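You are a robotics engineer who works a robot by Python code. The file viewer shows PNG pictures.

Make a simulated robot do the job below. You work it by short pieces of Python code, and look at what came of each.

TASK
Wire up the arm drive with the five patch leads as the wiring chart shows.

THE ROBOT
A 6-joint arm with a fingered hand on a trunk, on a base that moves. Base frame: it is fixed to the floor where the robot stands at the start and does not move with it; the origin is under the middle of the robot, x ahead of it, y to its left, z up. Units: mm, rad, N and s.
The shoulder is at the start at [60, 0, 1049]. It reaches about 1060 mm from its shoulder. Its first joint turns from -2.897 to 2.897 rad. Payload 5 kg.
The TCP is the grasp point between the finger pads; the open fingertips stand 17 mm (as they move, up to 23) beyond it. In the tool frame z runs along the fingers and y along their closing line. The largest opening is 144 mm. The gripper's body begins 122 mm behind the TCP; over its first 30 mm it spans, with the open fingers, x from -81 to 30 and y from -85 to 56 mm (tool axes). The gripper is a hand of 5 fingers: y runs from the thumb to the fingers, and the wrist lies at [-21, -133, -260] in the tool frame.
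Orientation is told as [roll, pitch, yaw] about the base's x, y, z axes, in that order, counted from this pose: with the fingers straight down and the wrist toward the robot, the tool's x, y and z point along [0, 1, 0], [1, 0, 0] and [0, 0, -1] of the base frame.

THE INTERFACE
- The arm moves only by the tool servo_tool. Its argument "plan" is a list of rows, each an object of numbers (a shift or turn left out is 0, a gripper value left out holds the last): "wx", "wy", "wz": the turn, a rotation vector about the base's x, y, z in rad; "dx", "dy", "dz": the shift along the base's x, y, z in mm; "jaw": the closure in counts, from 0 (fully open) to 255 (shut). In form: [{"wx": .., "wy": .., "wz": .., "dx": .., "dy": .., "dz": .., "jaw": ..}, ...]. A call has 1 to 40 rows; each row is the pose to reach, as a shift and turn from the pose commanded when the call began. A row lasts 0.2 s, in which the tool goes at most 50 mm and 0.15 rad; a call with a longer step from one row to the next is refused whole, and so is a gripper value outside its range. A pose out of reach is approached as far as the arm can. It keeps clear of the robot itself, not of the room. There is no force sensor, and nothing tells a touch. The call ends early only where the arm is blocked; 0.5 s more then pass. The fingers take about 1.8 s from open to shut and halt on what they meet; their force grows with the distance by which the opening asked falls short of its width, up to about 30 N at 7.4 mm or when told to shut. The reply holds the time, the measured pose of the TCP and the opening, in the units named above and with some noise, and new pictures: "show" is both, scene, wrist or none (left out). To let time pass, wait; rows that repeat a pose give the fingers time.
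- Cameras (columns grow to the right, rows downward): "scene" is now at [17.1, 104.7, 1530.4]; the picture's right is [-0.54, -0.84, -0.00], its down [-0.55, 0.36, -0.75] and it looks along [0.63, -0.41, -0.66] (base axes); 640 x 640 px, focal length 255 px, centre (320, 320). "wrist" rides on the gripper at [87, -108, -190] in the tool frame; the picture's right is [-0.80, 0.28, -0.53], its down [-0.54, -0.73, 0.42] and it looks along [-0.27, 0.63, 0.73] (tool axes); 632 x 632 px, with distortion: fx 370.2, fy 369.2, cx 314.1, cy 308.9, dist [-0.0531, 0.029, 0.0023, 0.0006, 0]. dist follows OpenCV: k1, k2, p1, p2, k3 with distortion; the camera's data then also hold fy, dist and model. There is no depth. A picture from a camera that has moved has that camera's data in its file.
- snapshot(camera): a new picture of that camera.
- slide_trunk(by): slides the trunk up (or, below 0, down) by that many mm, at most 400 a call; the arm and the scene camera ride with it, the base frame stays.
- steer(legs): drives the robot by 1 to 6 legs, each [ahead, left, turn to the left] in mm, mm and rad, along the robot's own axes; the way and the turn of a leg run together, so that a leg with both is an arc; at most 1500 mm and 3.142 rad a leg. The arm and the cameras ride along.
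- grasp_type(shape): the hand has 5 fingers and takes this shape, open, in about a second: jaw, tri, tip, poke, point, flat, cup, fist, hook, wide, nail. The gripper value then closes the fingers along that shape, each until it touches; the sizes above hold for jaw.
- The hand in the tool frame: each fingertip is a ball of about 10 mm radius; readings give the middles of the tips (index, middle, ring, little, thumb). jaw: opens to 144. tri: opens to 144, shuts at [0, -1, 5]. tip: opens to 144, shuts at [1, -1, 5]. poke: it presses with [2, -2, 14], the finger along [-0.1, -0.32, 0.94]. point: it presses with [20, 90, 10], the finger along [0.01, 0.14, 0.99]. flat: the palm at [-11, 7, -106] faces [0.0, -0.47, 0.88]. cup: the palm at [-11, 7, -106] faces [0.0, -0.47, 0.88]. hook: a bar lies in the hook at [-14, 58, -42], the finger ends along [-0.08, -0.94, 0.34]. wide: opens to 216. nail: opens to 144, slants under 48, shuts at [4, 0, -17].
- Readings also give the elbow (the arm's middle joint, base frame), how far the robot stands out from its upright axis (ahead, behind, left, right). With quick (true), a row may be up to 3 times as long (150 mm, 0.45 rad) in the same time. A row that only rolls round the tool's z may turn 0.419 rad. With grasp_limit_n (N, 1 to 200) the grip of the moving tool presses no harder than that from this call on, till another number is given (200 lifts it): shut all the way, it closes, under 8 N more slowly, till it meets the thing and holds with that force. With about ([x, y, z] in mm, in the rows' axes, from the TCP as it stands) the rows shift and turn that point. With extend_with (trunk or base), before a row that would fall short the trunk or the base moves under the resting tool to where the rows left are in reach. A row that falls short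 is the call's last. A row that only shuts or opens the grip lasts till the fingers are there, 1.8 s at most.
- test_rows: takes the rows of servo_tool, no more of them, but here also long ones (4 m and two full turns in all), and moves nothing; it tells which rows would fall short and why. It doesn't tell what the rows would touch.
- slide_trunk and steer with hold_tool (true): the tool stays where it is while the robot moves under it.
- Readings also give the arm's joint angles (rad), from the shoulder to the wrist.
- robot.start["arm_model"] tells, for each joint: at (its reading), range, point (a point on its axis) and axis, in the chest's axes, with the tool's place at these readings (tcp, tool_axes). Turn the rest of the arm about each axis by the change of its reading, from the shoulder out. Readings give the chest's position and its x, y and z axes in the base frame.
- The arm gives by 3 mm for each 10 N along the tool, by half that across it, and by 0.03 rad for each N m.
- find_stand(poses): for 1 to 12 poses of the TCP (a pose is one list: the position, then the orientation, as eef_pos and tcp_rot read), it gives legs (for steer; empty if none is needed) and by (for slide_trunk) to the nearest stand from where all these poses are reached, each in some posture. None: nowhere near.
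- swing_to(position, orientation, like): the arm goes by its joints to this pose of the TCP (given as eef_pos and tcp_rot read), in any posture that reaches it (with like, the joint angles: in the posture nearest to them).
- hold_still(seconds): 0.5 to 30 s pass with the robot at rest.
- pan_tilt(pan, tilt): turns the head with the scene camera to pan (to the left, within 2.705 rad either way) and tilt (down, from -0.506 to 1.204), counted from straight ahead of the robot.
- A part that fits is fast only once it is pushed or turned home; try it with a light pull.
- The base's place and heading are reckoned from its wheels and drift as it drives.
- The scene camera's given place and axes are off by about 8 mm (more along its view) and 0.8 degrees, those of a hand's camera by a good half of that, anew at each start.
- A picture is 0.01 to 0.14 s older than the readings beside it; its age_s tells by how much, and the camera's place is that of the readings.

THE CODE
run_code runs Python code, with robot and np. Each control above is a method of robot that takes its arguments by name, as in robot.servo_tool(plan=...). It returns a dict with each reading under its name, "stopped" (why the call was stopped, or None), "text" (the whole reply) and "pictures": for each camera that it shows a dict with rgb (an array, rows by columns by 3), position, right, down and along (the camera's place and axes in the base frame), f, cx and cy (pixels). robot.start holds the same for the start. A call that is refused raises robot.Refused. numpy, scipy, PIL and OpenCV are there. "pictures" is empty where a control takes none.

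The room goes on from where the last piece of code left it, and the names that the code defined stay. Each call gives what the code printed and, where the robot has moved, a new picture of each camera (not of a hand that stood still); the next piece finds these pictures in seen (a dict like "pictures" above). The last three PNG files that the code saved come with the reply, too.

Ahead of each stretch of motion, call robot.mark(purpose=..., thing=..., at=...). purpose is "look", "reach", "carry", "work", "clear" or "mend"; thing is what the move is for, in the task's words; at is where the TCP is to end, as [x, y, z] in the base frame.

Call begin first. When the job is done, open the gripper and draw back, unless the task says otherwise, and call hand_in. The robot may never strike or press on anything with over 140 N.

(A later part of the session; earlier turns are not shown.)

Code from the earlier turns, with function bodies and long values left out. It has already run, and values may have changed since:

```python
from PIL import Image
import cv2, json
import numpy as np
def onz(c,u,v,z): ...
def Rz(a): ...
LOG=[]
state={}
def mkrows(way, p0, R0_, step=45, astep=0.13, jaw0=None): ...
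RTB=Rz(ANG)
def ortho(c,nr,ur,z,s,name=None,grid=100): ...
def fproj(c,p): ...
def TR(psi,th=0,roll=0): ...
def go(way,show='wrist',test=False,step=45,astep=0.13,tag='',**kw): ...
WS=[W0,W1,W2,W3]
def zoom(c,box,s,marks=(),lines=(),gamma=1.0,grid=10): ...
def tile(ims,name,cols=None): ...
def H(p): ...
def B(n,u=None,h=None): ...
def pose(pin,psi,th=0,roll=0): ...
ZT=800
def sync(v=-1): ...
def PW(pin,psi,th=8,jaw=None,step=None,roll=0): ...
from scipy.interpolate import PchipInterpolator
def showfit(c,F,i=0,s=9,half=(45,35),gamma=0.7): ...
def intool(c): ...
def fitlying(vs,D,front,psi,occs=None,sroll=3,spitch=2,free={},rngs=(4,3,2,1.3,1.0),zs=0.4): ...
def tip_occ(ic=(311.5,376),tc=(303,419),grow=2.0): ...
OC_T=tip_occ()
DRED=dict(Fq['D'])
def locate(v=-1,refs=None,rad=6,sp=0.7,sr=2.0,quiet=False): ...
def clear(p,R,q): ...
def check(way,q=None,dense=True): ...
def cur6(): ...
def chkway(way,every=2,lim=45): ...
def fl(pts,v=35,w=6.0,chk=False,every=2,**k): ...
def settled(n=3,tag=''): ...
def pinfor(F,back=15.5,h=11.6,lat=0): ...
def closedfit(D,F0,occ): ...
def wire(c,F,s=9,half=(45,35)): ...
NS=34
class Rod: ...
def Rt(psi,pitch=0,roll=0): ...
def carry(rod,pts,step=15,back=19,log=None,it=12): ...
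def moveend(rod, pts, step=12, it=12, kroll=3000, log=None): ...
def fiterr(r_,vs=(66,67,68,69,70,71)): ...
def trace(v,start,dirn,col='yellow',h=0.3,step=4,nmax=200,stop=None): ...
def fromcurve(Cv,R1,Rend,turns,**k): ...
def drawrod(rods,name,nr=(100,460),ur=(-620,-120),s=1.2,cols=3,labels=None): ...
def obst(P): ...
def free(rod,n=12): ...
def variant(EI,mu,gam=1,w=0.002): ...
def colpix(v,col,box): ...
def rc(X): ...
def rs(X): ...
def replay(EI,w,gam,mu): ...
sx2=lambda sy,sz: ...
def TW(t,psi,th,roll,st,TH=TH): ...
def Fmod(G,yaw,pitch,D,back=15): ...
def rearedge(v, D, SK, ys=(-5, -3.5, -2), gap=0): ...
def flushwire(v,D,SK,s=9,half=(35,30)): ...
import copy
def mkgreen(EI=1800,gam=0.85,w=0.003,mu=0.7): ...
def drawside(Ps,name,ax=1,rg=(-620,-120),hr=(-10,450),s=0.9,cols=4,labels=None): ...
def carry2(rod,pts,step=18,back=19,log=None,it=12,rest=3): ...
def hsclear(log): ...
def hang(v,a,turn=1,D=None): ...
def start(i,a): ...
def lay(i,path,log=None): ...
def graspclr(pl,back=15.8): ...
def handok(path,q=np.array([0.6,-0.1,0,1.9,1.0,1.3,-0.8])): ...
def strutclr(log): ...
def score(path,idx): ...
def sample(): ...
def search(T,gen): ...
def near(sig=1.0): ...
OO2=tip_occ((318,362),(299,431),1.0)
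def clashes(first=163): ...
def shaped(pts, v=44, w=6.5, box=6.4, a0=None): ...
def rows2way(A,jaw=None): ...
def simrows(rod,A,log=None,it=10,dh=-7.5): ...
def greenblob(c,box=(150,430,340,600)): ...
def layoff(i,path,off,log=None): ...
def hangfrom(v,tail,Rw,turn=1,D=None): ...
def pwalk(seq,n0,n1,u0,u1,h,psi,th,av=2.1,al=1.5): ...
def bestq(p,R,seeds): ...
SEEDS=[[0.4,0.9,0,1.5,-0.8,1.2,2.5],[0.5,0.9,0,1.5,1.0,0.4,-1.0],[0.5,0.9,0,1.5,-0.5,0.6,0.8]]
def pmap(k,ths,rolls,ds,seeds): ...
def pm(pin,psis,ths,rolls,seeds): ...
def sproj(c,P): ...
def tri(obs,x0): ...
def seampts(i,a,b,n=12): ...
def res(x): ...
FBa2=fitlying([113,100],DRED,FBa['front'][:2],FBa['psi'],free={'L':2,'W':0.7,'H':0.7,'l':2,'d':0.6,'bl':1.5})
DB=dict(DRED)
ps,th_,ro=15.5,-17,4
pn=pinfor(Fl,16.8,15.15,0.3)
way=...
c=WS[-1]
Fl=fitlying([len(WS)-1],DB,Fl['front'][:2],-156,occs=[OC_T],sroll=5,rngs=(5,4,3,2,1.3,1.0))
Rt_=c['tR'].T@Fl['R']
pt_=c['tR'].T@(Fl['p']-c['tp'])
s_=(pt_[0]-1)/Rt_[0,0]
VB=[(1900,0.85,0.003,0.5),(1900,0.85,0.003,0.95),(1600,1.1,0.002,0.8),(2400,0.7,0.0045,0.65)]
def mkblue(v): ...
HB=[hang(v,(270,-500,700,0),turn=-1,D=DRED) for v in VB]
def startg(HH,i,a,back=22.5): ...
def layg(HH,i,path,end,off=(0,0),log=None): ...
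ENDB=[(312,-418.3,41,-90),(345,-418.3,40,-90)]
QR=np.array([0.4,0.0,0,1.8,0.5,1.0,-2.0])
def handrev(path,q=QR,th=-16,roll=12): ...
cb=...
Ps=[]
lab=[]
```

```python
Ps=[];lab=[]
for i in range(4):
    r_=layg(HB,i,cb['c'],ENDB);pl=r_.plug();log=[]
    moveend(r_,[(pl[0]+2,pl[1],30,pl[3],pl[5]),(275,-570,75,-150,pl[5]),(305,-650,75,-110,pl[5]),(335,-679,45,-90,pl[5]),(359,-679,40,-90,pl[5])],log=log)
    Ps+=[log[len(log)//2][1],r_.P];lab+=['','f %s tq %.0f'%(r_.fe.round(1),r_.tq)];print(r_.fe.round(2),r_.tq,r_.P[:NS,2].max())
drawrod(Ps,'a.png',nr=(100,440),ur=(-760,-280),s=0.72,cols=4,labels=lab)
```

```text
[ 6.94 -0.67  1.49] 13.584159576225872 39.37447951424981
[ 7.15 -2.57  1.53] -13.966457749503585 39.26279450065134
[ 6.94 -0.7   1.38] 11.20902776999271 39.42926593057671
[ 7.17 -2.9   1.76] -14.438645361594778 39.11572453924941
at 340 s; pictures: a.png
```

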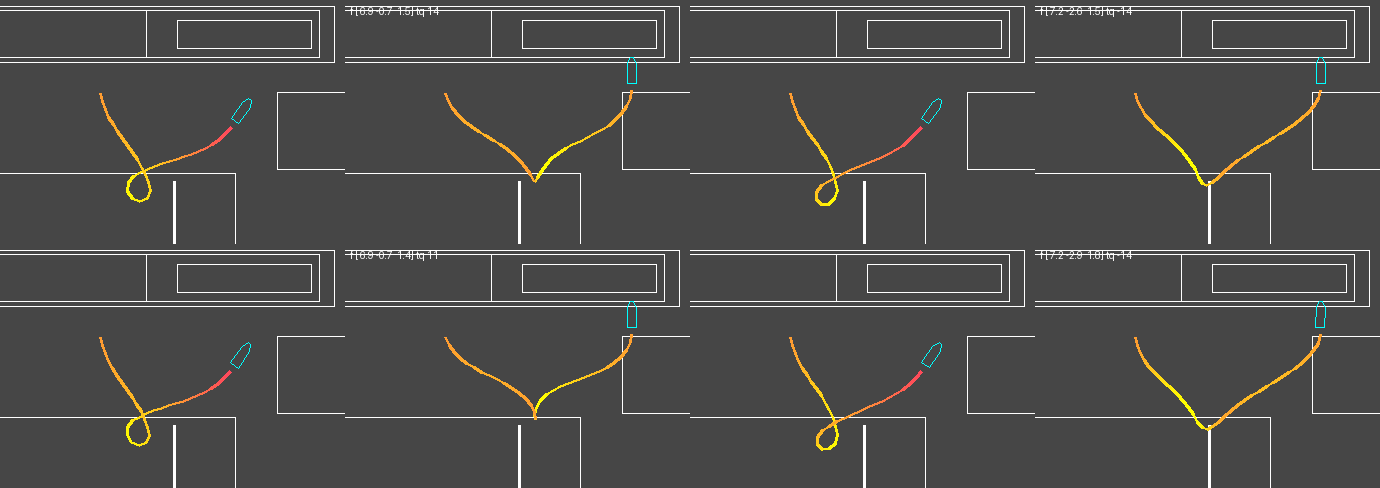

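```python
def b2plug(a): return (a[0],a[1],a[2]-9.5,a[3]-175,-a[5],-(a[4]+17))   # hand row -> plug (n,u,h,psi,roll,pitch)
def simrev(rod,A,log=None):
    P=[b2plug(A[0])]
    for x in map(b2plug,A[1:]):
        if np.linalg.norm(np.array(x[:4])-P[-1][:4])>2: P.append(x)
    return carry2(rod,P,log=log,it=10,back=22.5)
print(Rt(-90,0,10)[:,1].round(2),(RTB.T@TR(90,0,10))[:,1].round(2))
for v in VB:
    rod=mkblue(v);log=[]
    simrev(rod,np.array([cur6(),(548,-792,50,15,-17,4),(535,-770,160,15,-17,6),(530,-772,300,18,-15,6),(528,-775,400,20,-12,6),(528,-775,470,20,-12,6)]),log)
    print([(int(a[2]+9.5),int(pl[0]),int(pl[1]),int(P_[:,2].min())) for a,P_,pl in log if a[2]>330], 'min n %.0f max n %.0f'%(min(P_[:,0].min() for a,P_,pl in log),max(P_[:,0].max() for a,P_,pl in log)))
lb={'a':[(305,-655,460,35,-5,8),(290,-570,380,45,-2,10),(296,-470,270,62,0,12),(303,-425,135,80,-4,12),(318,-419,55,85,-16,12),(345,-419,49,85,-17,12)],
    'b':[(315,-660,460,45,-5,8),(295,-560,380,55,-2,10),(298,-450,270,72,0,12),(305,-420,135,83,-4,12),(318,-419,55,85,-16,12),(345,-419,49,85,-17,12)],
    'c':[(320,-640,460,45,-5,8),(305,-540,380,55,-2,10),(302,-450,270,72,0,12),(305,-420,135,83,-4,12),(318,-419,55,85,-16,12),(345,-419,49,85,-17,12)]}
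def layrev(i,A,off=(0,0)):
    a=np.array(A[0],float)+[off[0],off[1],0,0,0,0];b=b2plug(a);r_=startg(HB,i,(b[0],b[1],b[2]+20,b[3]));R=Rt(b[3],b[5],b[4]);r_.hold(np.array(b[:3])+[0,0,20]-22.5*R[:,0],R);r_.solve(30,fric=False)
    return simrev(r_,np.r_[[a+[0,0,20,0,0,0],a-[0,0,25,0,0,0]],A[1:]])
Ps=[];lab=[]
for k,A in lb.items():
    q=QR;m_=[]
    for w in rows2way(shaped(A[1:-1],v=45,box=1,a0=A[0])):
        for _ in range(2): q,e,o=clear(w[0],w[1],q)
        m_.append((min(o['chart'][0],o['card'][0]),q[6],e))
    print(k,'clear %.0f q7 %.2f'%tuple(np.min(m_,0)[:2]),np.max(m_,0)[2].round())
    for i,off in((0,(0,0)),(1,(30,0)),(2,(-30,0)),(3,(0,-30))):
        r_=layrev(i,np.array(A,float),off);Ps.append(r_.P);lab.append(k+str(r_.plug()));print('  ',r_.plug(),round(graspclr(r_.plug())))
drawrod(Ps,'a.png',nr=(100,440),ur=(-700,-280),s=0.8,cols=4,labels=lab)
```

```text
[0.   0.98 0.17] [ 0.    0.98 -0.17]
[(346, 619, -789, -2), (363, 619, -790, -1), (381, 620, -791, -1), (399, 610, -784, -1), (416, 567, -751, -1), (434, 550, -740, 4), (452, 506, -713, 20), (470, 508, -713, 38)] min n 453 max n 628
[(346, 617, -790, -2), (363, 617, -791, -2), (381, 618, -792, -1), (399, 619, -793, -1), (416, 601, -779, 0), (434, 508, -714, 2), (452, 508, -715, 20), (470, 507, -713, 38)] min n 453 max n 627
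[(346, 617, -791, -2), (363, 617, -791, -2), (381, 618, -792, -2), (399, 619, -793, -1), (416, 592, -773, -1), (434, 515, -719, 2), (452, 506, -713, 20), (470, 505, -712, 37)] min n 456 max n 627
[(346, 622, -788, -2), (363, 622, -789, -2), (381, 623, -789, -1), (399, 618, -786, -1), (416, 559, -742, -1), (434, 547, -735, 5), (452, 508, -714, 21), (470, 511, -711, 39)] min n 448 max n 631
a clear 3 q7 -2.91 0.0
   [ 237.8 -571.5    4.5 -178.7    0.6    0. ] 17
   [ 269.8 -578.3    4.5 -159.     0.7   -0.4] 24
   [ 208.8 -571.3    4.5 -181.8    0.5   -0.1] -8
   [ 246.  -601.9    4.6 -176.2    0.9    0. ] 21
b clear 8 q7 -2.91 0.0
   [ 239.8 -585.5    4.5 -172.4    0.6   -0. ] 12
   [ 266.3 -593.3    4.5 -165.     0.8   -0.4] 25
   [ 205.8 -585.6    4.5 -184.2    0.6   -0.6] -7
   [ 242.8 -614.2    4.6 -176.6    0.9    0. ] 18
c clear 7 q7 -2.91 0.0
   [ 241.4 -564.8    4.5 -176.5    0.6   -0.1] 19
   [ 274.5 -574.     4.5 -158.8    0.7   -0.1] 27
   [ 210.5 -565.8    4.5 -183.2    0.5   -0.1] -4
   [ 250.  -597.8    4.5 -174.1    0.8    0. ] 22
at 340 s; pictures: a.png
```

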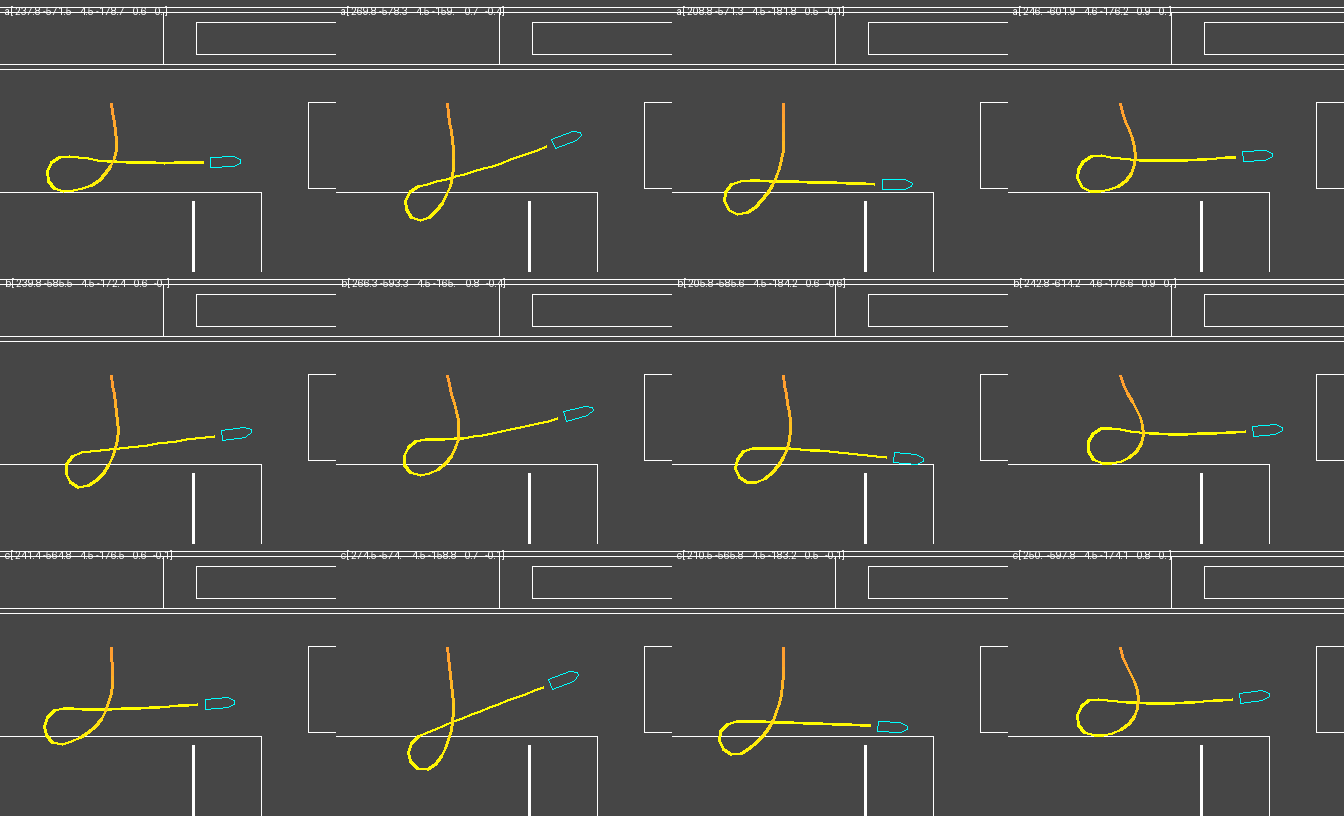

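```python
c6=cur6()
A1=shaped([(552,-797,50,15,-17,3.5),(548,-795,170,14,-16,4),(546,-803,300,13,-14,4),(545,-808,405,12,-12,4)],v=42,box=3)
A2=np.array([(545,-808,h,12,-12,4) for h in np.r_[np.arange(411,450,4.5),456,466,480]],float)
A=np.r_[A1,A2];print(len(A));way=rows2way(A);chkway(way,3)
for v in VB:
    rod=mkblue(v);log=[];P=[b2plug(a) for a in np.r_[[c6],A]];carry2(rod,P[:len(A1)+1],it=10,back=22.5,rest=1)
    o=[]
    for x in P[len(A1)+1:]:
        R=Rt(x[3],x[5],x[4]);rod.hold(np.array(x[:3])-22.5*R[:,0],R);rod.solve(20);rod.solve(20);pl=rod.plug();o.append((int(x[2]+9.5),int(pl[0]),int(pl[1]),int(rod.P[:,2].min())))
    print(o)
print(robot.test_rows(plan=mkrows(way,state['pc'],state['Rc'],45,0.15,state.get('jaw')))['text'][:60])
```

```text
25
0 [ 553. -800.   21.] [ 0.58  1.05  0.    1.23  0.75  0.42 -1.77] err 0 {'wall': '32(8)', 'card': '25(11)'}
3 [ 550. -796.  112.] [ 0.56  0.89  0.    1.26  0.43  0.53 -1.48] err 0 {'wall': '31(8)'}
6 [ 547. -798.  229.] [ 0.57  0.75  0.    1.18  0.21  0.77 -1.34] err 0 {'wall': '34(8)'}
9 [ 546. -805.  346.] [ 0.59  0.73  0.    0.94  0.03  1.1  -1.3 ] err 0 {'wall': '34(8)'}
12 [ 545. -808.  405.] [ 0.6   0.77  0.    0.71 -0.06  1.32 -1.3 ] err 0 {'wall': '35(8)'}
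15 [ 545. -808.  420.] [ 0.6   0.79  0.    0.65 -0.09  1.38 -1.3 ] err 0 {'wall': '35(8)'}
18 [ 545. -808.  433.] [ 0.6   0.82  0.    0.57 -0.12  1.44 -1.31] err 0 {'wall': '35(8)'}
21 [ 545. -808.  447.] [ 0.6   0.85  0.    0.47 -0.15  1.52 -1.32] err 0 {'wall': '35(8)'}
24 [ 545. -808.  480.] [ 0.6   0.96  0.    0.21 -0.24  1.7  -1.35] err 5 {'wall': '35(8)'}
[(411, 609, -784, -1), (415, 596, -776, -1), (420, 578, -764, -1), (424, 566, -757, -1), (429, 532, -742, -1), (433, 532, -743, 1), (438, 532, -743, 6), (442, 532, -743, 10), (447, 532, -743, 15), (456, 532, -743, 24), (466, 532, -743, 34), (480, 532, -743, 48)]
[(411, 620, -795, -1), (415, 605, -785, -1), (420, 575, -764, -1), (424, 575, -764, -1), (429, 533, -742, -1), (433, 532, -743, 1), (438, 532, -743, 6), (442, 533, -743, 10), (447, 533, -743, 14), (456, 532, -743, 24), (466, 532, -743, 34), (480, 532, -743, 48)]
[(411, 620, -794, -1), (415, 595, -777, -1), (420, 595, -777, -1), (424, 558, -754, -1), (429, 558, -753, -1), (433, 530, -743, 1), (438, 530, -742, 5), (442, 530, -743, 10), (447, 530, -742, 14), (456, 530, -742, 23), (466, 530, -743, 33), (480, 530, -743, 47)]
[(411, 608, -780, -1), (415, 591, -770, -1), (420, 584, -766, -1), (424, 551, -747, -1), (429, 541, -744, -1), (433, 535, -743, 2), (438, 535, -742, 6), (442, 535, -742, 11), (447, 535, -742, 15), (456, 535, -742, 24), (466, 535, -742, 34), (480, 535, -742, 48)]
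would fall short: row 24, 25 (row 24: the arm is stretched;
at 340 s; pictures: scene, wrist
```

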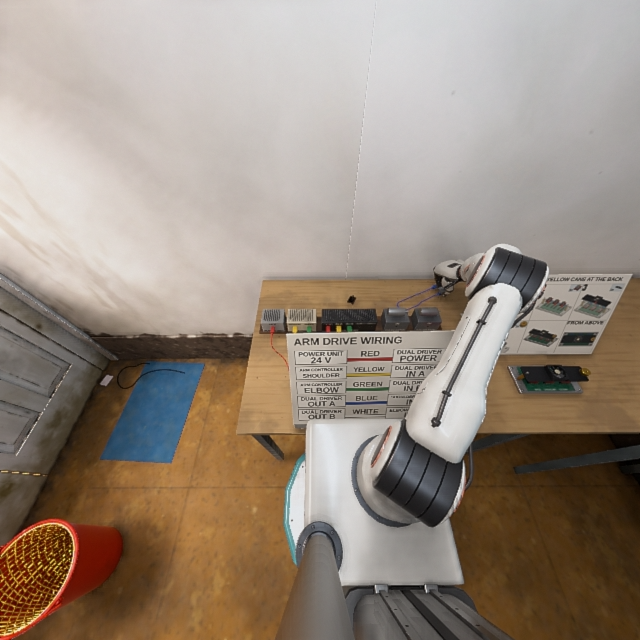

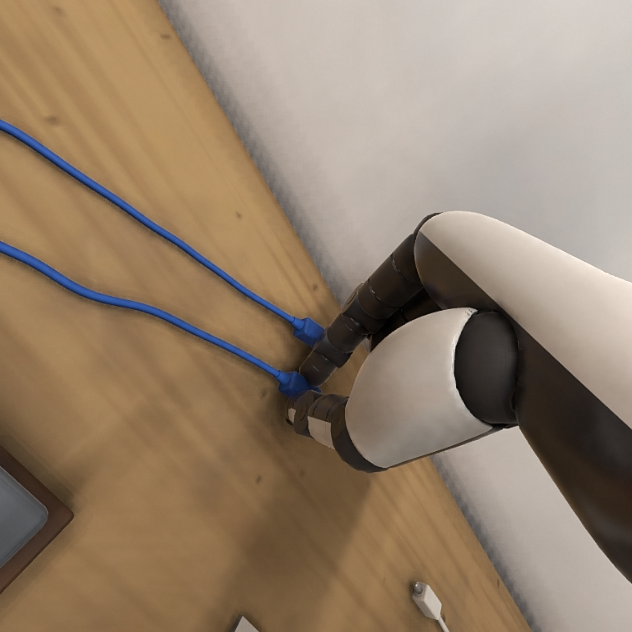

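```python
A1=shaped([(552,-797,50,15,-17,3.5),(546,-793,170,14,-16,3),(540,-796,300,13,-14,0),(536,-799,398,12,-12,-3)],v=42,box=3)
A2=np.array([(536,-799,h,12,-12,-3) for h in np.r_[np.arange(403,445,3.6),448,455]],float)
A=np.r_[A1,A2];way=rows2way(A);chkway(way,6)
txt=robot.test_rows(plan=mkrows(way,state['pc'],state['Rc'],45,0.15,state.get('jaw')))['text'];print(txt[:60]);assert txt.startswith('every')
robot.mark(purpose='carry',thing='first plug of the blue lead, to the dual driver OUT A',at=[float(x) for x in pose((326,-419,49),85,-17,12)[0]])
go(way,astep=0.15,tag='b1 up',show='both');print(state['r']['fingertips'])
def blob(c,col,box):
    a=c['rgb'].astype(np.float32);m_=(score(a,col)>0).astype(np.uint8);d=cv2.GaussianBlur(cv2.distanceTransform(m_,cv2.DIST_L2,3),(0,0),1.5);mm=np.zeros_like(d);mm[box[1]:box[3],box[0]:box[2]]=1;d*=mm;y,x=np.unravel_index(d.argmax(),d.shape);return x,y,d.max()
uv=fproj(WS[-1],B(523,-733,35))[0];print(uv);bx_=[int(v) for v in(max(uv[0]-70,0),uv[1]-70,uv[0]+70,uv[1]+70)]
ims=[robot.snapshot(camera='wrist')['pictures']['wrist'] for k in range(1)]
tile([zoom(x,bx_,4,gamma=0.7) for x in [WS[-1]]+ims],'a.png')
```

```text
0 [ 553. -800.   21.] [ 0.58  1.05  0.    1.23  0.75  0.42 -1.77] err 0 {'wall': '32(8)', 'card': '25(11)'}
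6 [ 543. -794.  225.] [ 0.58  0.73  0.    1.25  0.31  0.71 -1.41] err 0 {'wall': '41(8)'}
12 [ 536. -799.  398.] [ 0.63  0.62  0.    1.02  0.19  1.09 -1.39] err 0 {}
18 [ 536. -799.  421.] [ 0.63  0.62  0.    0.96  0.15  1.15 -1.38] err 0 {}
24 [ 536. -799.  443.] [ 0.63  0.63  0.    0.89  0.12  1.21 -1.37] err 0 {}
26 [ 536. -799.  455.] [ 0.63  0.64  0.    0.85  0.09  1.25 -1.36] err 0 {}
every row is in reach
fingertips at the last pose, as now be
t 346.1 T [ 534.6 -800.4  456.9] err [-2.3 -1.2 -3.2] [ 5. 10.  4.] w 0.0 q [0.627, 0.649, 0.0, 0.838, 0.08, 1.265, -1.363]
W 116
[[2.5, 8.0, 6.2], [-11.6, -3.4, -83.2], [-35.2, -5.9, -92.8], [-51.4, -8.0, -99.9], [-0.5, -6.6, 4.3]]
[ 53.921 419.45 ]
at 346 s; pictures: scene, wrist, a.png
```

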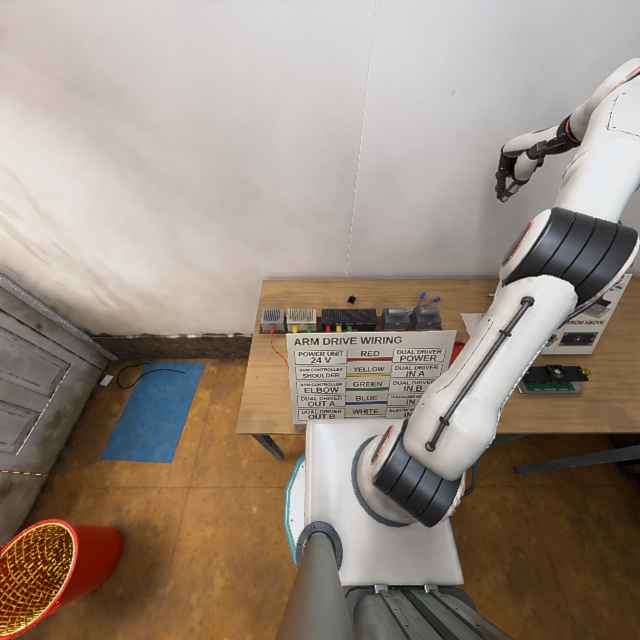

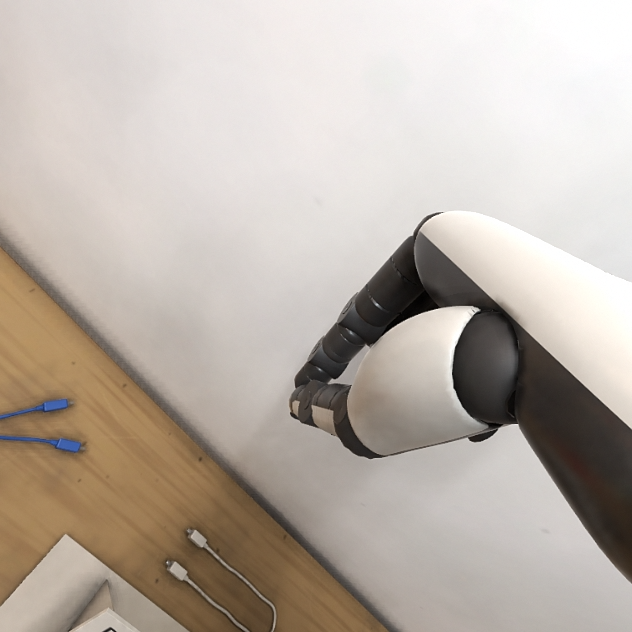

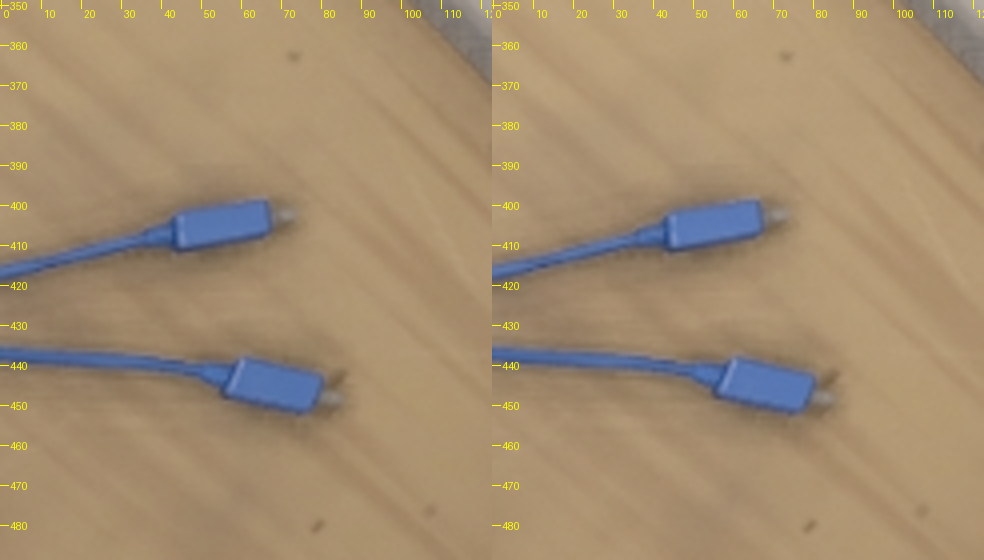

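```python
settled();locate(refs=[113,95],rad=10,sp=1.5,sr=4);sync();c=WS[-1]
for a,b in(((44,406),(67,403)),((58,443),(80,447))):
    A_,B_=H(onz(c,*a,ZT+8)),H(onz(c,*b,ZT+8));print(A_.round(),B_.round(),'psi %.0f'%(np.degrees(np.arctan2(*(B_-A_)[1::-1]))-90))
sc=robot.snapshot(camera='scene')['pictures']['scene']
tile([zoom(sc,(385,270,475,340),8,gamma=0.9),Image.fromarray(ortho(c,(400,660),(-1100,-640),ZT+4,1.5,grid=50))],'a.png')
```

```text
settled after 1 d 0.0019
locate 116 specks 5 obs 17 med 0.31 dp [ 0.377  0.821  0.544 -0.109 -0.909 -0.208] sd [1.177 0.988 0.947 2.098 2.479 1.281]
pin [ 533.68 -799.28  451.24] psi 12.80 th -11.77 roll 2.33
[ 535. -708.    8.] [ 557. -725.    8.] psi -128
[ 514. -758.    8.] [ 528. -782.    8.] psi -152
at 346 s; pictures: a.png
```

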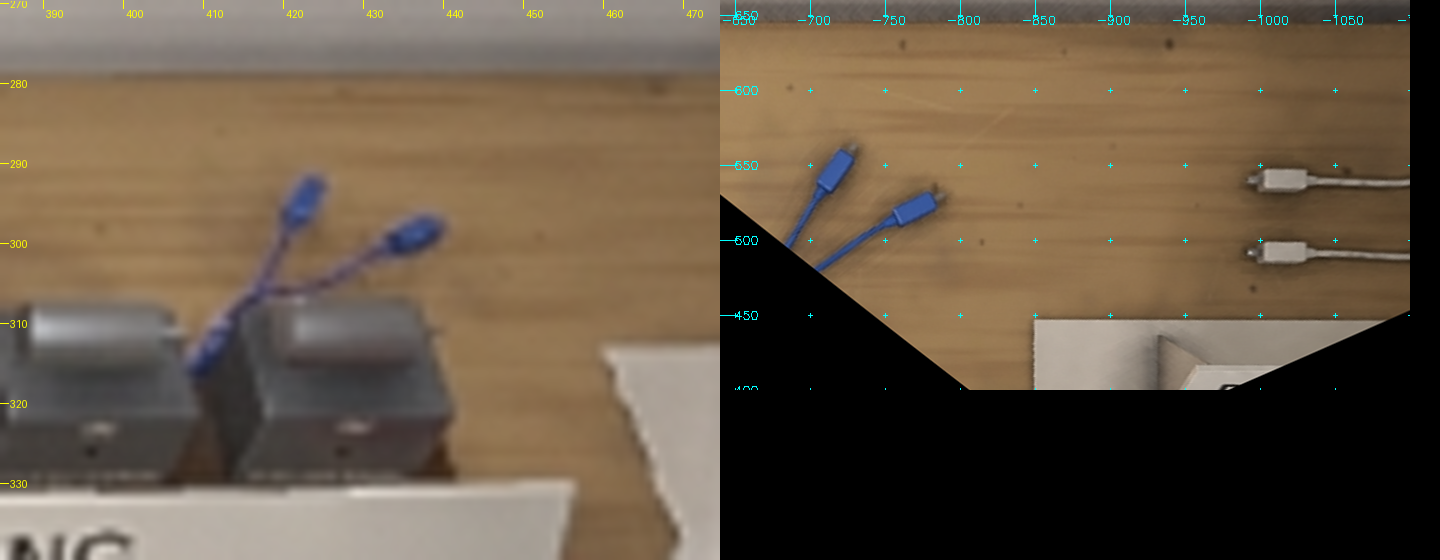

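```python
for tag,r in LOG[:32]:
    print(tag,r.get('time_s'),r.get('shape'),r.get('width'),r['fingertips'][0] if 'fingertips' in r else None,r['fingertips'][4] if 'fingertips' in r else None)
print([(i,c.get('tag')) for i,c in enumerate(WS[:20])])
FP=fitlying([116],DB,(557,-725),-128);FQ=fitlying([116],DB,(528,-782),-152)
pP=pinfor(FP,16.5,12);pQ=pinfor(FQ,16.5,12);print(pP,pQ)
print('P +x');pm(pP,(-128,-118,-108,-98),(8,14,20),(0,4),SEEDS[:1])
print('P rev');pm(pP,(32,42,52),(-8,0,8),(-3,0),[[0.5,1.0,0,1.3,0.8,0.7,-1.8]])
print('Q rev');pm(pQ,(8,18,28),(-8,0,8),(0,),[[0.5,1.0,0,1.3,0.8,0.7,-1.8]])
```

```text
2.1 jaw 143.8 [8.4, 80.9, 5.5] [-0.2, -83.1, 2.7]
 5.2 jaw 143.8 [8.4, 80.9, 5.5] [-0.2, -83.1, 2.7]
 7.0 jaw 143.8 [8.4, 80.9, 5.5] [-0.2, -83.1, 2.7]
 7.9 nail 140.0 [-0.6, 75.2, 5.3] [-0.2, -83.1, 2.7]
body 14.7 nail 24.8 [4.2, 21.9, -16.2] [3.5, -24.3, -18.4]
 16.9 nail 24.4 [4.2, 21.9, -16.2] [3.5, -24.3, -18.4]
 19.3 nail 24.4 [4.2, 21.9, -16.2] [3.5, -24.3, -18.4]
redA pre 20.7 nail 24.4 [4.2, 21.9, -16.2] [2.2, -23.5, -17.0]
redA down 22.0 nail 25.4 [3.5, 22.2, -16.8] [2.2, -23.5, -17.0]
redA shut 23.9 nail 8.6 [4.6, 12.8, -16.8] [3.4, -15.5, -18.1]
redA lift 25.0 nail 6.7 [4.6, 12.4, -16.7] [3.0, -14.8, -18.1]
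red up 26.9 nail 5.1 [5.2, 12.9, -15.3] [2.5, -14.9, -16.4]
red high 34.3 nail 5.2 [5.3, 12.8, -16.7] [3.7, -16.4, -17.1]
survey1 43.7 nail 5.3 [5.3, 12.8, -16.7] [2.8, -15.9, -17.1]
red pre 45.8 nail 5.3 [5.3, 12.8, -16.7] [2.7, -15.5, -18.1]
red setdown 48.0 nail 5.8 [3.6, 12.1, -15.1] [4.5, -14.6, -17.8]
red released 49.1 nail 19.8 [4.0, 21.5, -15.0] [3.9, -21.8, -17.6]
 50.0 tip 131.5 [-0.5, 79.9, 3.6] [-1.0, -81.5, 2.7]
red pre2 52.2 tip 34.1 [1.5, 21.8, 6.4] [0.3, -31.1, 3.8]
red down2 53.6 tip 26.5 [0.8, 23.5, 6.2] [0.2, -24.6, 3.6]
red shut2 54.5 tip 9.7 [1.3, 14.3, 6.1] [0.2, -21.0, 5.1]
red lift2 55.6 tip 5.4 [2.2, 10.2, 7.2] [0.1, -17.6, 3.3]
red pre3 58.5 tip 5.9 [2.2, 10.2, 7.2] [0.7, -17.8, 4.1]
red in1 60.2 tip 5.6 [1.7, 8.9, 5.8] [2.2, -15.8, 4.6]
red in2 61.1 tip 5.7 [3.9, 9.7, 5.8] [0.7, -13.8, 2.5]
red back 62.1 tip 5.5 [3.9, 8.7, 6.4] [2.8, -15.1, 4.6]
red in3 63.6 tip 5.4 [2.1, 8.7, 4.9] [0.4, -16.2, 4.0]
red back2 65.3 tip 5.1 [2.0, 9.5, 5.2] [1.2, -16.0, 3.3]
red in4 66.8 tip 5.5 [1.8, 8.1, 4.7] [1.3, -16.1, 4.2]
red in5 68.2 tip 5.0 [3.0, 9.6, 5.4] [1.4, -14.9, 3.3]
red in6 69.4 tip 5.0 [1.6, 9.9, 6.8] [1.2, -14.0, 3.4]
red regrip 71.3 tip 19.0 [1.1, 19.5, 6.0] [-0.4, -20.8, 4.2]
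[(0, None), (1, None), (2, None), (3, None), (4, 'body'), (5, 'afterdrive'), (6, 'redA pre'), (7, 'redA down'), (8, 'redA shut'), (9, 'redA lift'), (10, 'red up'), (11, 'red high'), (12, 'survey1'), (13, 'red pre'), (14, 'red setdown'), (15, 'red released'), (16, 'tip open'), (17, 'red pre2'), (18, 'red down2'), (19, 'red shut2')]
front [ 557.02 -724.17    4.3 ] psi -125.6 pitch up 0.1 roll 4.2 cost 12/72 {}
front [ 526.89 -781.41    4.29] psi -153.3 pitch up -0.1 roll 3.0 cost 8/67 {}
[ 543.596 -714.568   12.   ] [ 519.477 -766.666   12.   ]
P +x
 roll  0 th   8 -128: -20wa(12) q6 1.6 | -118: -21wa(12) q6 1.4 | -108:  -7wa(12) q6 1.2 |  -98:  11wa(12) q6 1.0
 roll  0 th  14 -128: -17wa(12) q6 1.4 | -118:  -2wa(12) q6 1.2 | -108:  15wa(12) q6 1.0 |  -98:  22un( 8) q6 0.9
 roll  0 th  20 -128:   2wa(12) q6 1.3 | -118:   7un( 8) q6 1.1 | -108:   6un( 8) q6 0.9 |  -98:  13un( 8) q6 0.8
 roll  4 th   8 -128: -23wa(12) q6 1.5 | -118: -15wa(12) q6 1.3 | -108:  -1wa(12) q6 1.1 |  -98:  14wa(12) q6 0.9
 roll  4 th  14 -128:  -6wa(12) q6 1.3 | -118:   6wa(12) q6 1.1 | -108:  14un( 8) q6 1.0 |  -98:  25un( 8) q6 0.8
 roll  4 th  20 -128:   7un( 8) q6 1.2 | -118:   4un( 8) q6 1.0 | -108:   5un( 8) q6 0.8 |  -98:  13un( 9) q6 0.7
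P rev
 roll -3 th  -8   32:  17ca(11) q6 0.8 |   42:  -1ca(11) q6 1.0 |   52:  -7ca(11) q6 1.2
 roll -3 th   0   32:  -7ca(11) q6 1.0 |   42:  -4ca(11) q6 1.2 |   52:  -2ca(16) q6 1.4
 roll -3 th   8   32: -12ca(16) q6 1.2 |   42:  -9ca(16) q6 1.5 |   52: -38ch(14)!11    
 roll  0 th  -8   32:  27ca(11) q6 0.8 |   42:  13ca(11) q6 0.9 |   52:   8ca(11) q6 1.1
 roll  0 th   0   32:   7ca(11) q6 1.0 |   42:  10ca(11) q6 1.2 |   52:  13ca(16) q6 1.4
 roll  0 th   8   32:   0ca(16) q6 1.2 |   42:  -8ch(14) q6 1.5 |   52: -41ch(14)!12    
Q rev
 roll  0 th  -8    8:  27ca(11) q6 0.4 |   18:   6ca(11) q6 0.6 |   28: -15ca(11) q6 0.8
 roll  0 th   0    8:  -7ca(11) q6 0.6 |   18: -28ca(11) q6 0.8 |   28: -38ca(11) q6 1.0
 roll  0 th   8    8: -39ca(11) q6 0.8 |   18: -43ca(11) q6 1.0 |   28: -27ca(11) q6 1.3
at 346 s; pictures: none, as the robot has not moved
```

```python
ims=[robot.snapshot(camera='scene')['pictures']['scene']['rgb'] for k in range(4)]
zoom(np.mean(ims,0).round().astype(np.uint8),(385,285,450,335),16,gamma=0.8,grid=5).save('a.png')
tile([zoom(WS[i],(200,280,440,500),2.5,gamma=0.7) for i in(9,13)],'b.png')
def tpix(a,P):
    p,R=pose(a[:3],*a[3:6]);c=intool(WS[-1]);return fproj(c,(B(P)-p)@R)[0].round()
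for a in[(480,-740,330,-30,0,10),(480,-720,260,-55,6,8),(500,-715,180,-80,10,4),(535,-713,60,-108,14,2)]:
    print(a,tpix(a,(400,-615,50)),tpix(a,(460,-660,5)),tpix(a,(546,-716,5)))
```

```text
(480, -740, 330, -30, 0, 10) [ 85. 500.] [132. 437.] [180. 369.]
(480, -720, 260, -55, 6, 8) [174. 561.] [186. 475.] [198. 385.]
(500, -715, 180, -80, 10, 4) [291. 615.] [248. 515.] [210. 413.]
(535, -713, 60, -108, 14, 2) [509. 577.] [381. 499.] [271. 412.]
at 346 s; pictures: a.png, b.png
```

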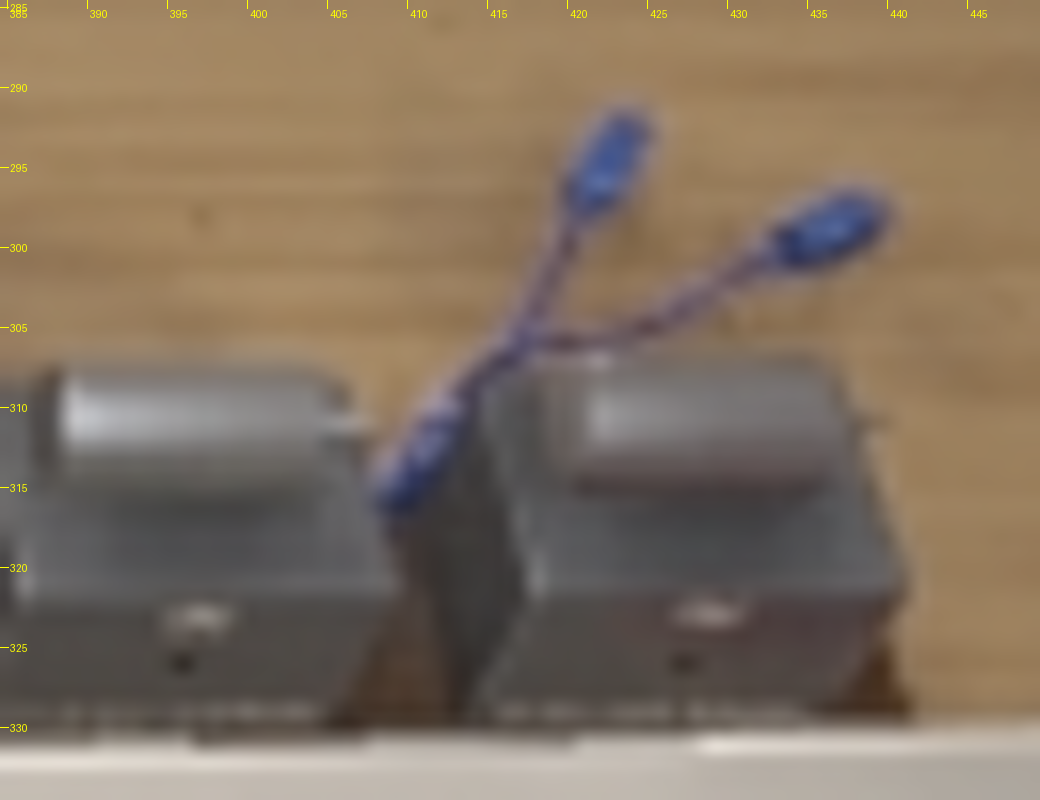

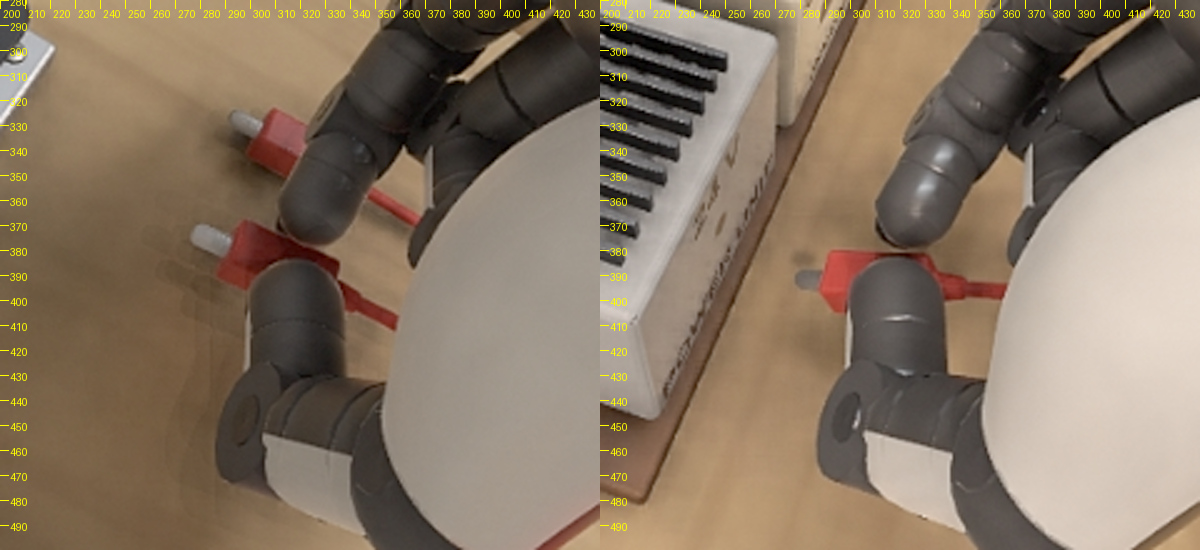

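```python
ptsP=[(510,-765,385,-15,-4,8,230),(492,-730,280,-52,5,12,200),(505,-715,160,-86,11,5,200),(530,-713,80,-104,14,2,200),(538,-713,46,-108,14,2,200)]
fl(ptsP,v=42,w=7,chk=True,every=1)
```

```text
21 rows
0 [ 532. -797.  447.] [ 0.63  0.64  0.    0.86  0.06  1.25 -1.32] err 0 {}
1 [ 528. -791.  438.] [ 0.6   0.63  0.    0.89 -0.01  1.24 -1.19] err 0 {}
2 [ 522. -783.  423.] [ 0.58  0.62  0.    0.92 -0.1   1.23 -1.03] err 0 {}
3 [ 517. -776.  409.] [ 0.56  0.62  0.    0.95 -0.17  1.22 -0.87] err 0 {}
4 [ 512. -768.  393.] [ 0.54  0.61  0.    0.99 -0.22  1.21 -0.72] err 0 {}
5 [ 508. -761.  376.] [ 0.53  0.6   0.    1.04 -0.26  1.18 -0.57] err 0 {}
6 [ 504. -754.  359.] [ 0.52  0.58  0.    1.1  -0.29  1.14 -0.41] err 0 {}
7 [ 499. -748.  341.] [ 0.51  0.57  0.    1.17 -0.31  1.1  -0.26] err 0 {}
8 [ 496. -741.  323.] [ 0.5   0.56  0.    1.23 -0.33  1.06 -0.1 ] err 0 {}
9 [ 493. -735.  303.] [ 0.5   0.55  0.    1.29 -0.36  1.01  0.07] err 0 {}
10 [ 492. -731.  283.] [ 0.49  0.54  0.    1.36 -0.39  0.95  0.24] err 0 {}
11 [ 492. -727.  263.] [ 0.47  0.54  0.    1.42 -0.43  0.89  0.44] err 0 {}
12 [ 494. -723.  241.] [ 0.45  0.54  0.    1.48 -0.51  0.82  0.67] err 0 {}
13 [ 496. -720.  219.] [ 0.42  0.55  0.    1.53 -0.62  0.77  0.93] err 0 {}
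14 [ 500. -717.  195.] [ 0.39  0.57  0.    1.57 -0.77  0.75  1.21] err 0 {}
15 [ 503. -716.  170.] [ 0.35  0.61  0.    1.58 -0.91  0.76  1.47] err 0 {}
16 [ 509. -714.  144.] [ 0.32  0.67  0.    1.56 -1.02  0.81  1.69] err 0 {}
17 [ 518. -713.  116.] [ 0.28  0.76  0.    1.51 -1.1   0.88  1.87] err 0 {}
18 [ 529. -713.   85.] [ 0.26  0.86  0.    1.42 -1.14  0.96  1.98] err 0 {'units': '37(6)', 'wall': '41(12)'}
19 [ 535. -713.   58.] [ 0.25  0.94  0.    1.35 -1.14  1.01  2.02] err 0 {'units': '35(6)', 'wall': '29(12)'}
20 [ 538. -713.   46.] [ 0.24  0.98  0.    1.32 -1.14  1.02  2.04] err 0 {'units': '27(8)', 'wall': '24(12)'}
at 346 s; pictures: none, as the robot has not moved
```

```python
robot.mark(purpose='mend',thing='first plug of the blue lead, picked up again',at=[float(x) for x in pose(pP,-108,14,2)[0]])
state['jaw']=255
fl(ptsP,v=42,w=7,tag='b1 pre2');settled();locate(refs=[113,116,100],rad=10,sp=1.5,sr=4);sync()
FP=fitlying([len(WS)-1],DB,FP['front'][:2],FP['psi'],occs=[OO2],rngs=(5,4,3,2,1.3,1.0));c=WS[-1]
tile([showfit(c,FP,0,s=7),zoom(c,(340,460,600,632),3,gamma=0.6)],'a.png')
```

```text
t 351.3 T [ 537.2 -715.7   50.4] err [ 1.2 -2.5 -0.2] [3. 3. 6.] w 32.8 q [0.237, 0.984, 0.0, 1.297, -1.138, 1.031, 2.018]
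W 117
settled after 1 d 0.0041
locate 117 specks 6 obs 23 med 0.72 dp [ 0.063  0.908 -0.43   0.326 -0.541  1.107] sd [0.198 0.129 0.326 1.249 2.926 0.754]
pin [ 540.44 -714.9    46.18] psi -107.23 th 13.81 roll -1.88
front [ 556.62 -724.76    4.35] psi -126.0 pitch up -0.9 roll 2.5 cost 7/92 {}
at 351 s; pictures: scene, wrist, a.png
```

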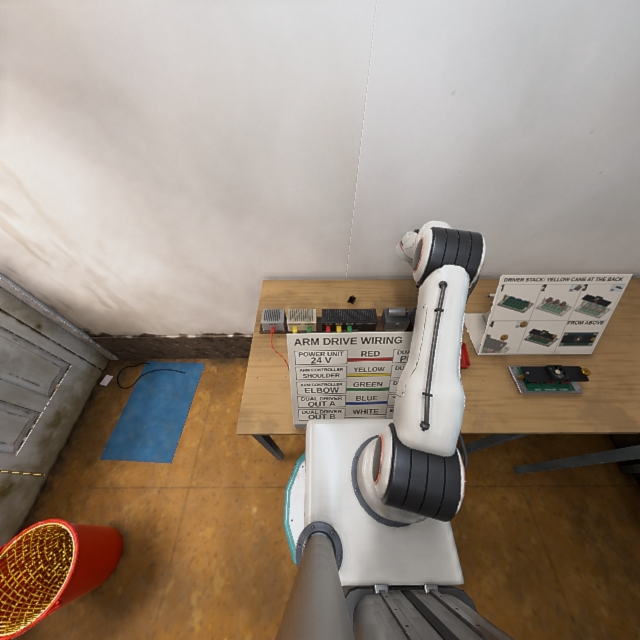

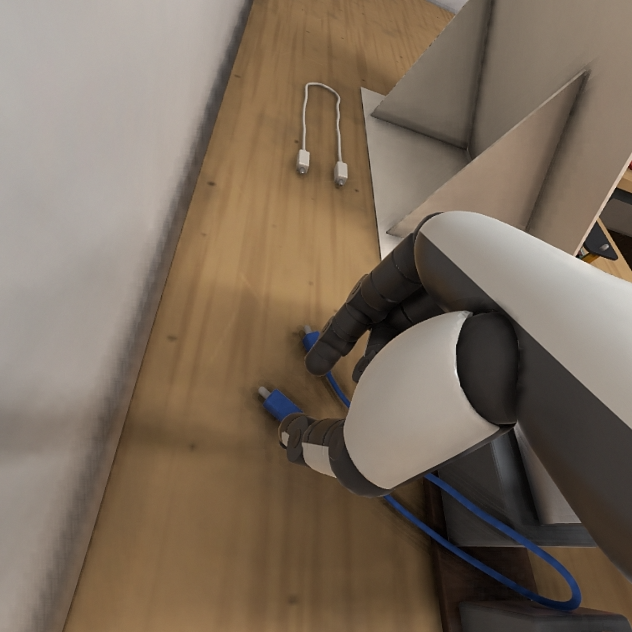

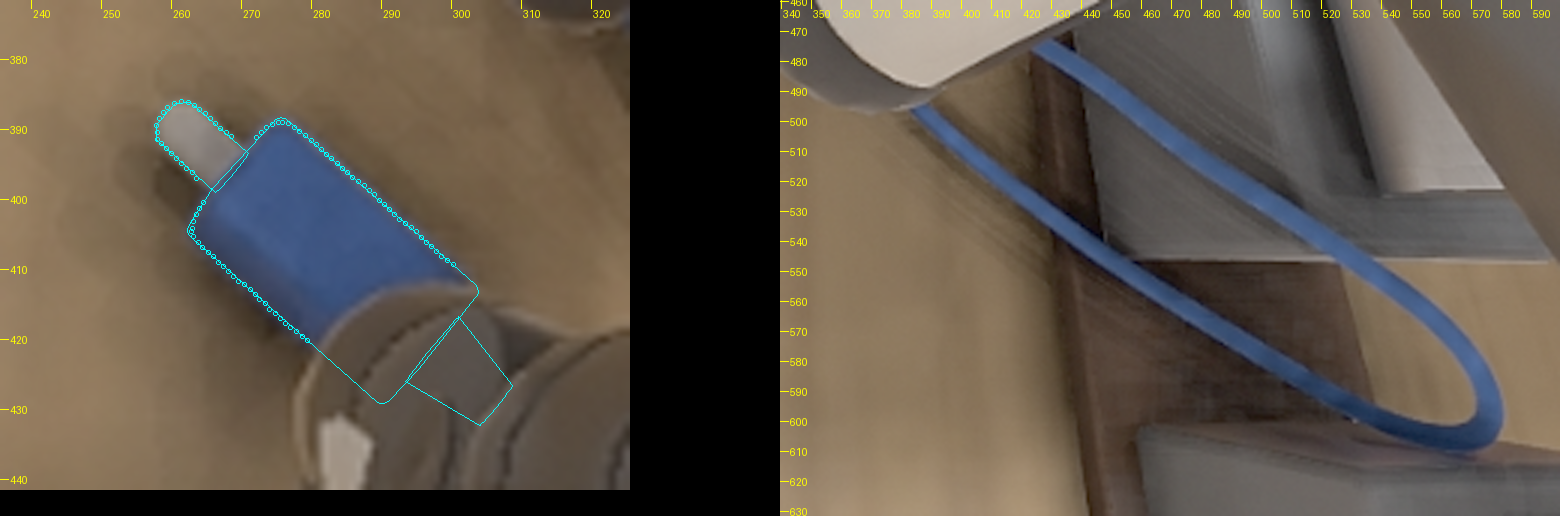

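```python
print(H(c['position']).round(1),[H(onz(c,*uv,ZT-1.7)).round(1) for uv in((63,631),(124,424),(170,270),(228,90))])
pP=pinfor(FP,16.5,12.0);print(pP)
pm(pP,(-116,-113,-110,-107),(12,14,16),(0,),[state['r']['joint angles']])
zoom(c,(40,380,200,632),3,gamma=0.8).save('a.png')
```

```text
[ 607.3 -630.2  260.4] [array([ 647.8, -595.5,   -1.7]), array([ 647.8, -696. ,   -1.7]), array([ 647.1, -823.3,   -1.7]), array([  644. , -1129.3,    -1.7])]
[ 543.263 -715.07    12.   ]
 roll  0 th  12 -116:  -6wa(12) q6 1.2 | -113:  -1wa(12) q6 1.2 | -110:   4wa(12) q6 1.1 | -107:  10wa(12) q6 1.1
 roll  0 th  14 -116:   1wa(12) q6 1.2 | -113:   6wa(12) q6 1.1 | -110:  12wa(12) q6 1.1 | -107:  15un( 8) q6 1.0
 roll  0 th  16 -116:   8wa(12) q6 1.1 | -113:  11un( 8) q6 1.1 | -110:  12un( 8) q6 1.0 | -107:  12un( 8) q6 1.0
at 351 s; pictures: a.png
```

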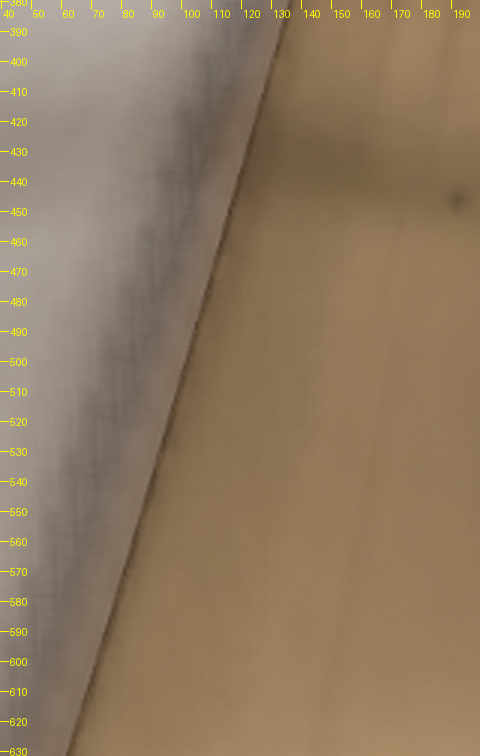

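```python
pn=pinfor(FP,16.3,11.6,-4.0);print(pn);ps,th_=-110,14.6
pm(pn,(ps,),(th_,),(0,),[state['r']['joint angles']])
way=[PW(pn+[0,0,z],ps,th_,None,50,0) for z in(26,13,3.5,0,0,0)]+[PW(pn,ps,th_,255,50,0)]*2
go(way,tag='b1 close3',grasp_limit_n=25);settled();locate(refs=[117]);sync()
print(state['r']['fingertips'])
FB1=closedfit(DB,dict(front=FP['front']+[2,5,0],psi=-116),OC_T)
```

```text
[ 545.774 -711.95    11.6  ]
 roll  0 th  14 -110:  11wa(12) q6 1.1
t 354.4 T [ 542.6 -709.9   16.9] err [-0.3  2.3  0.7] [ 3. -4. -7.] w 6.9 q [0.211, 1.079, 0.0, 1.227, -1.189, 1.077, 2.112]
W 118
settled after 1 d 0.0043
locate 118 specks 6 obs 24 med 0.31 dp [-0.836  0.937 -0.37  -0.44   0.245 -0.114] sd [0.117 0.101 0.239 0.918 1.658 0.64 ]
pin [ 546.03 -710.47   13.12] psi -110.35 th 14.93 roll -0.18
[[0.7, 13.3, 6.4], [-12.8, -5.5, -77.7], [-34.6, -9.0, -88.4], [-52.1, -8.4, -96.7], [-1.8, -14.0, 4.3]]
front [ 559.86 -720.3     4.3 ] psi -116.5 pitch up 0.2 roll -0.3 cost 3/19 {}
G [ 0.14  1.83 13.95] tip [23.32  4.41 20.02] ypr [ 6.2 14.7 -0.5]
at 354 s; pictures: scene, wrist, a.png
```

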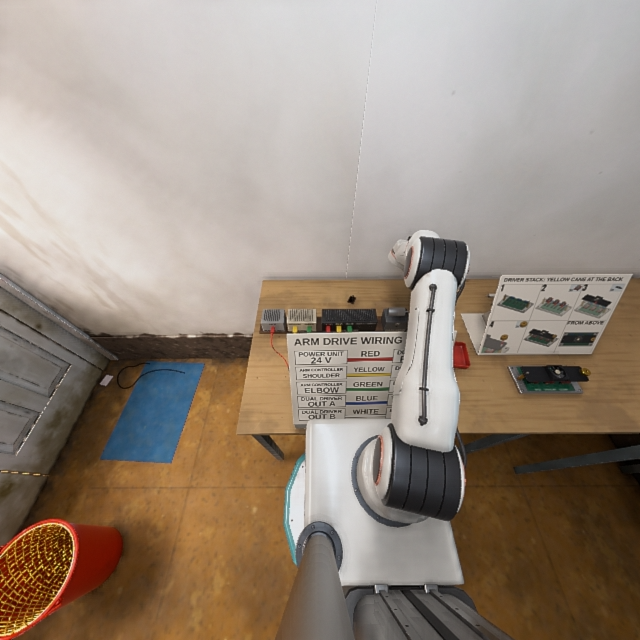

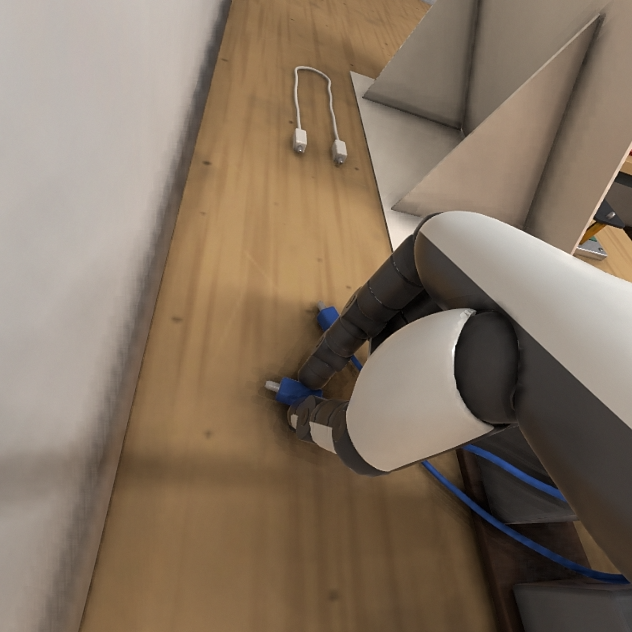

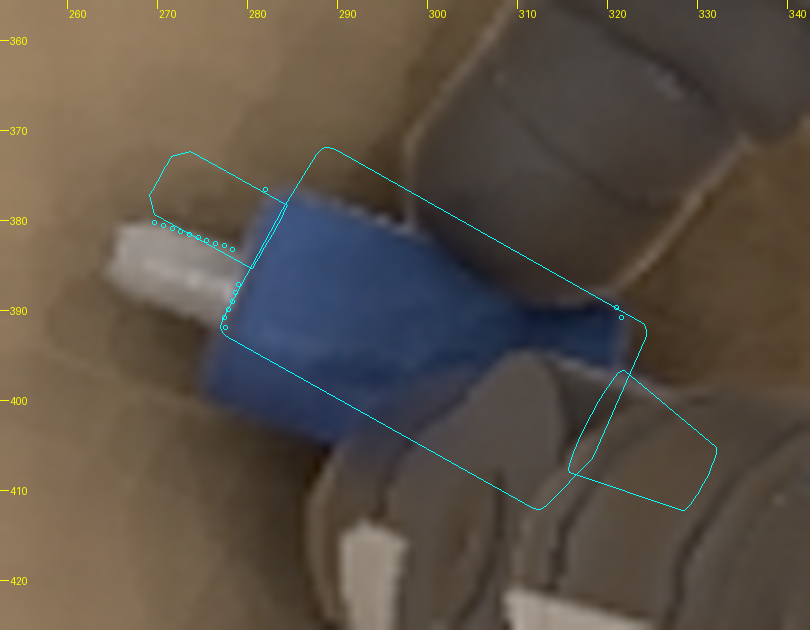

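```python
OCB=tip_occ((311,376),(305,417))
FB1=closedfit(DB,dict(front=np.array([562,-714.5,4.3]),psi=-106),OCB)
print(cur6())
```

```text
front [ 562.28 -715.94    4.36] psi -105.8 pitch up 0.0 roll 3.2 cost 8/70 {}
G [ 0.85 -0.3  14.02] tip [24.06 -2.21 20.22] ypr [-4.6 14.9  3. ]
[np.float64(546.0331756695757), np.float64(-710.4669552026339), np.float64(13.122913441139758), np.float64(-110.4002583720685), np.float64(14.925919850192566), np.float64(0.18519356347239274)]
at 354 s; pictures: a.png
```

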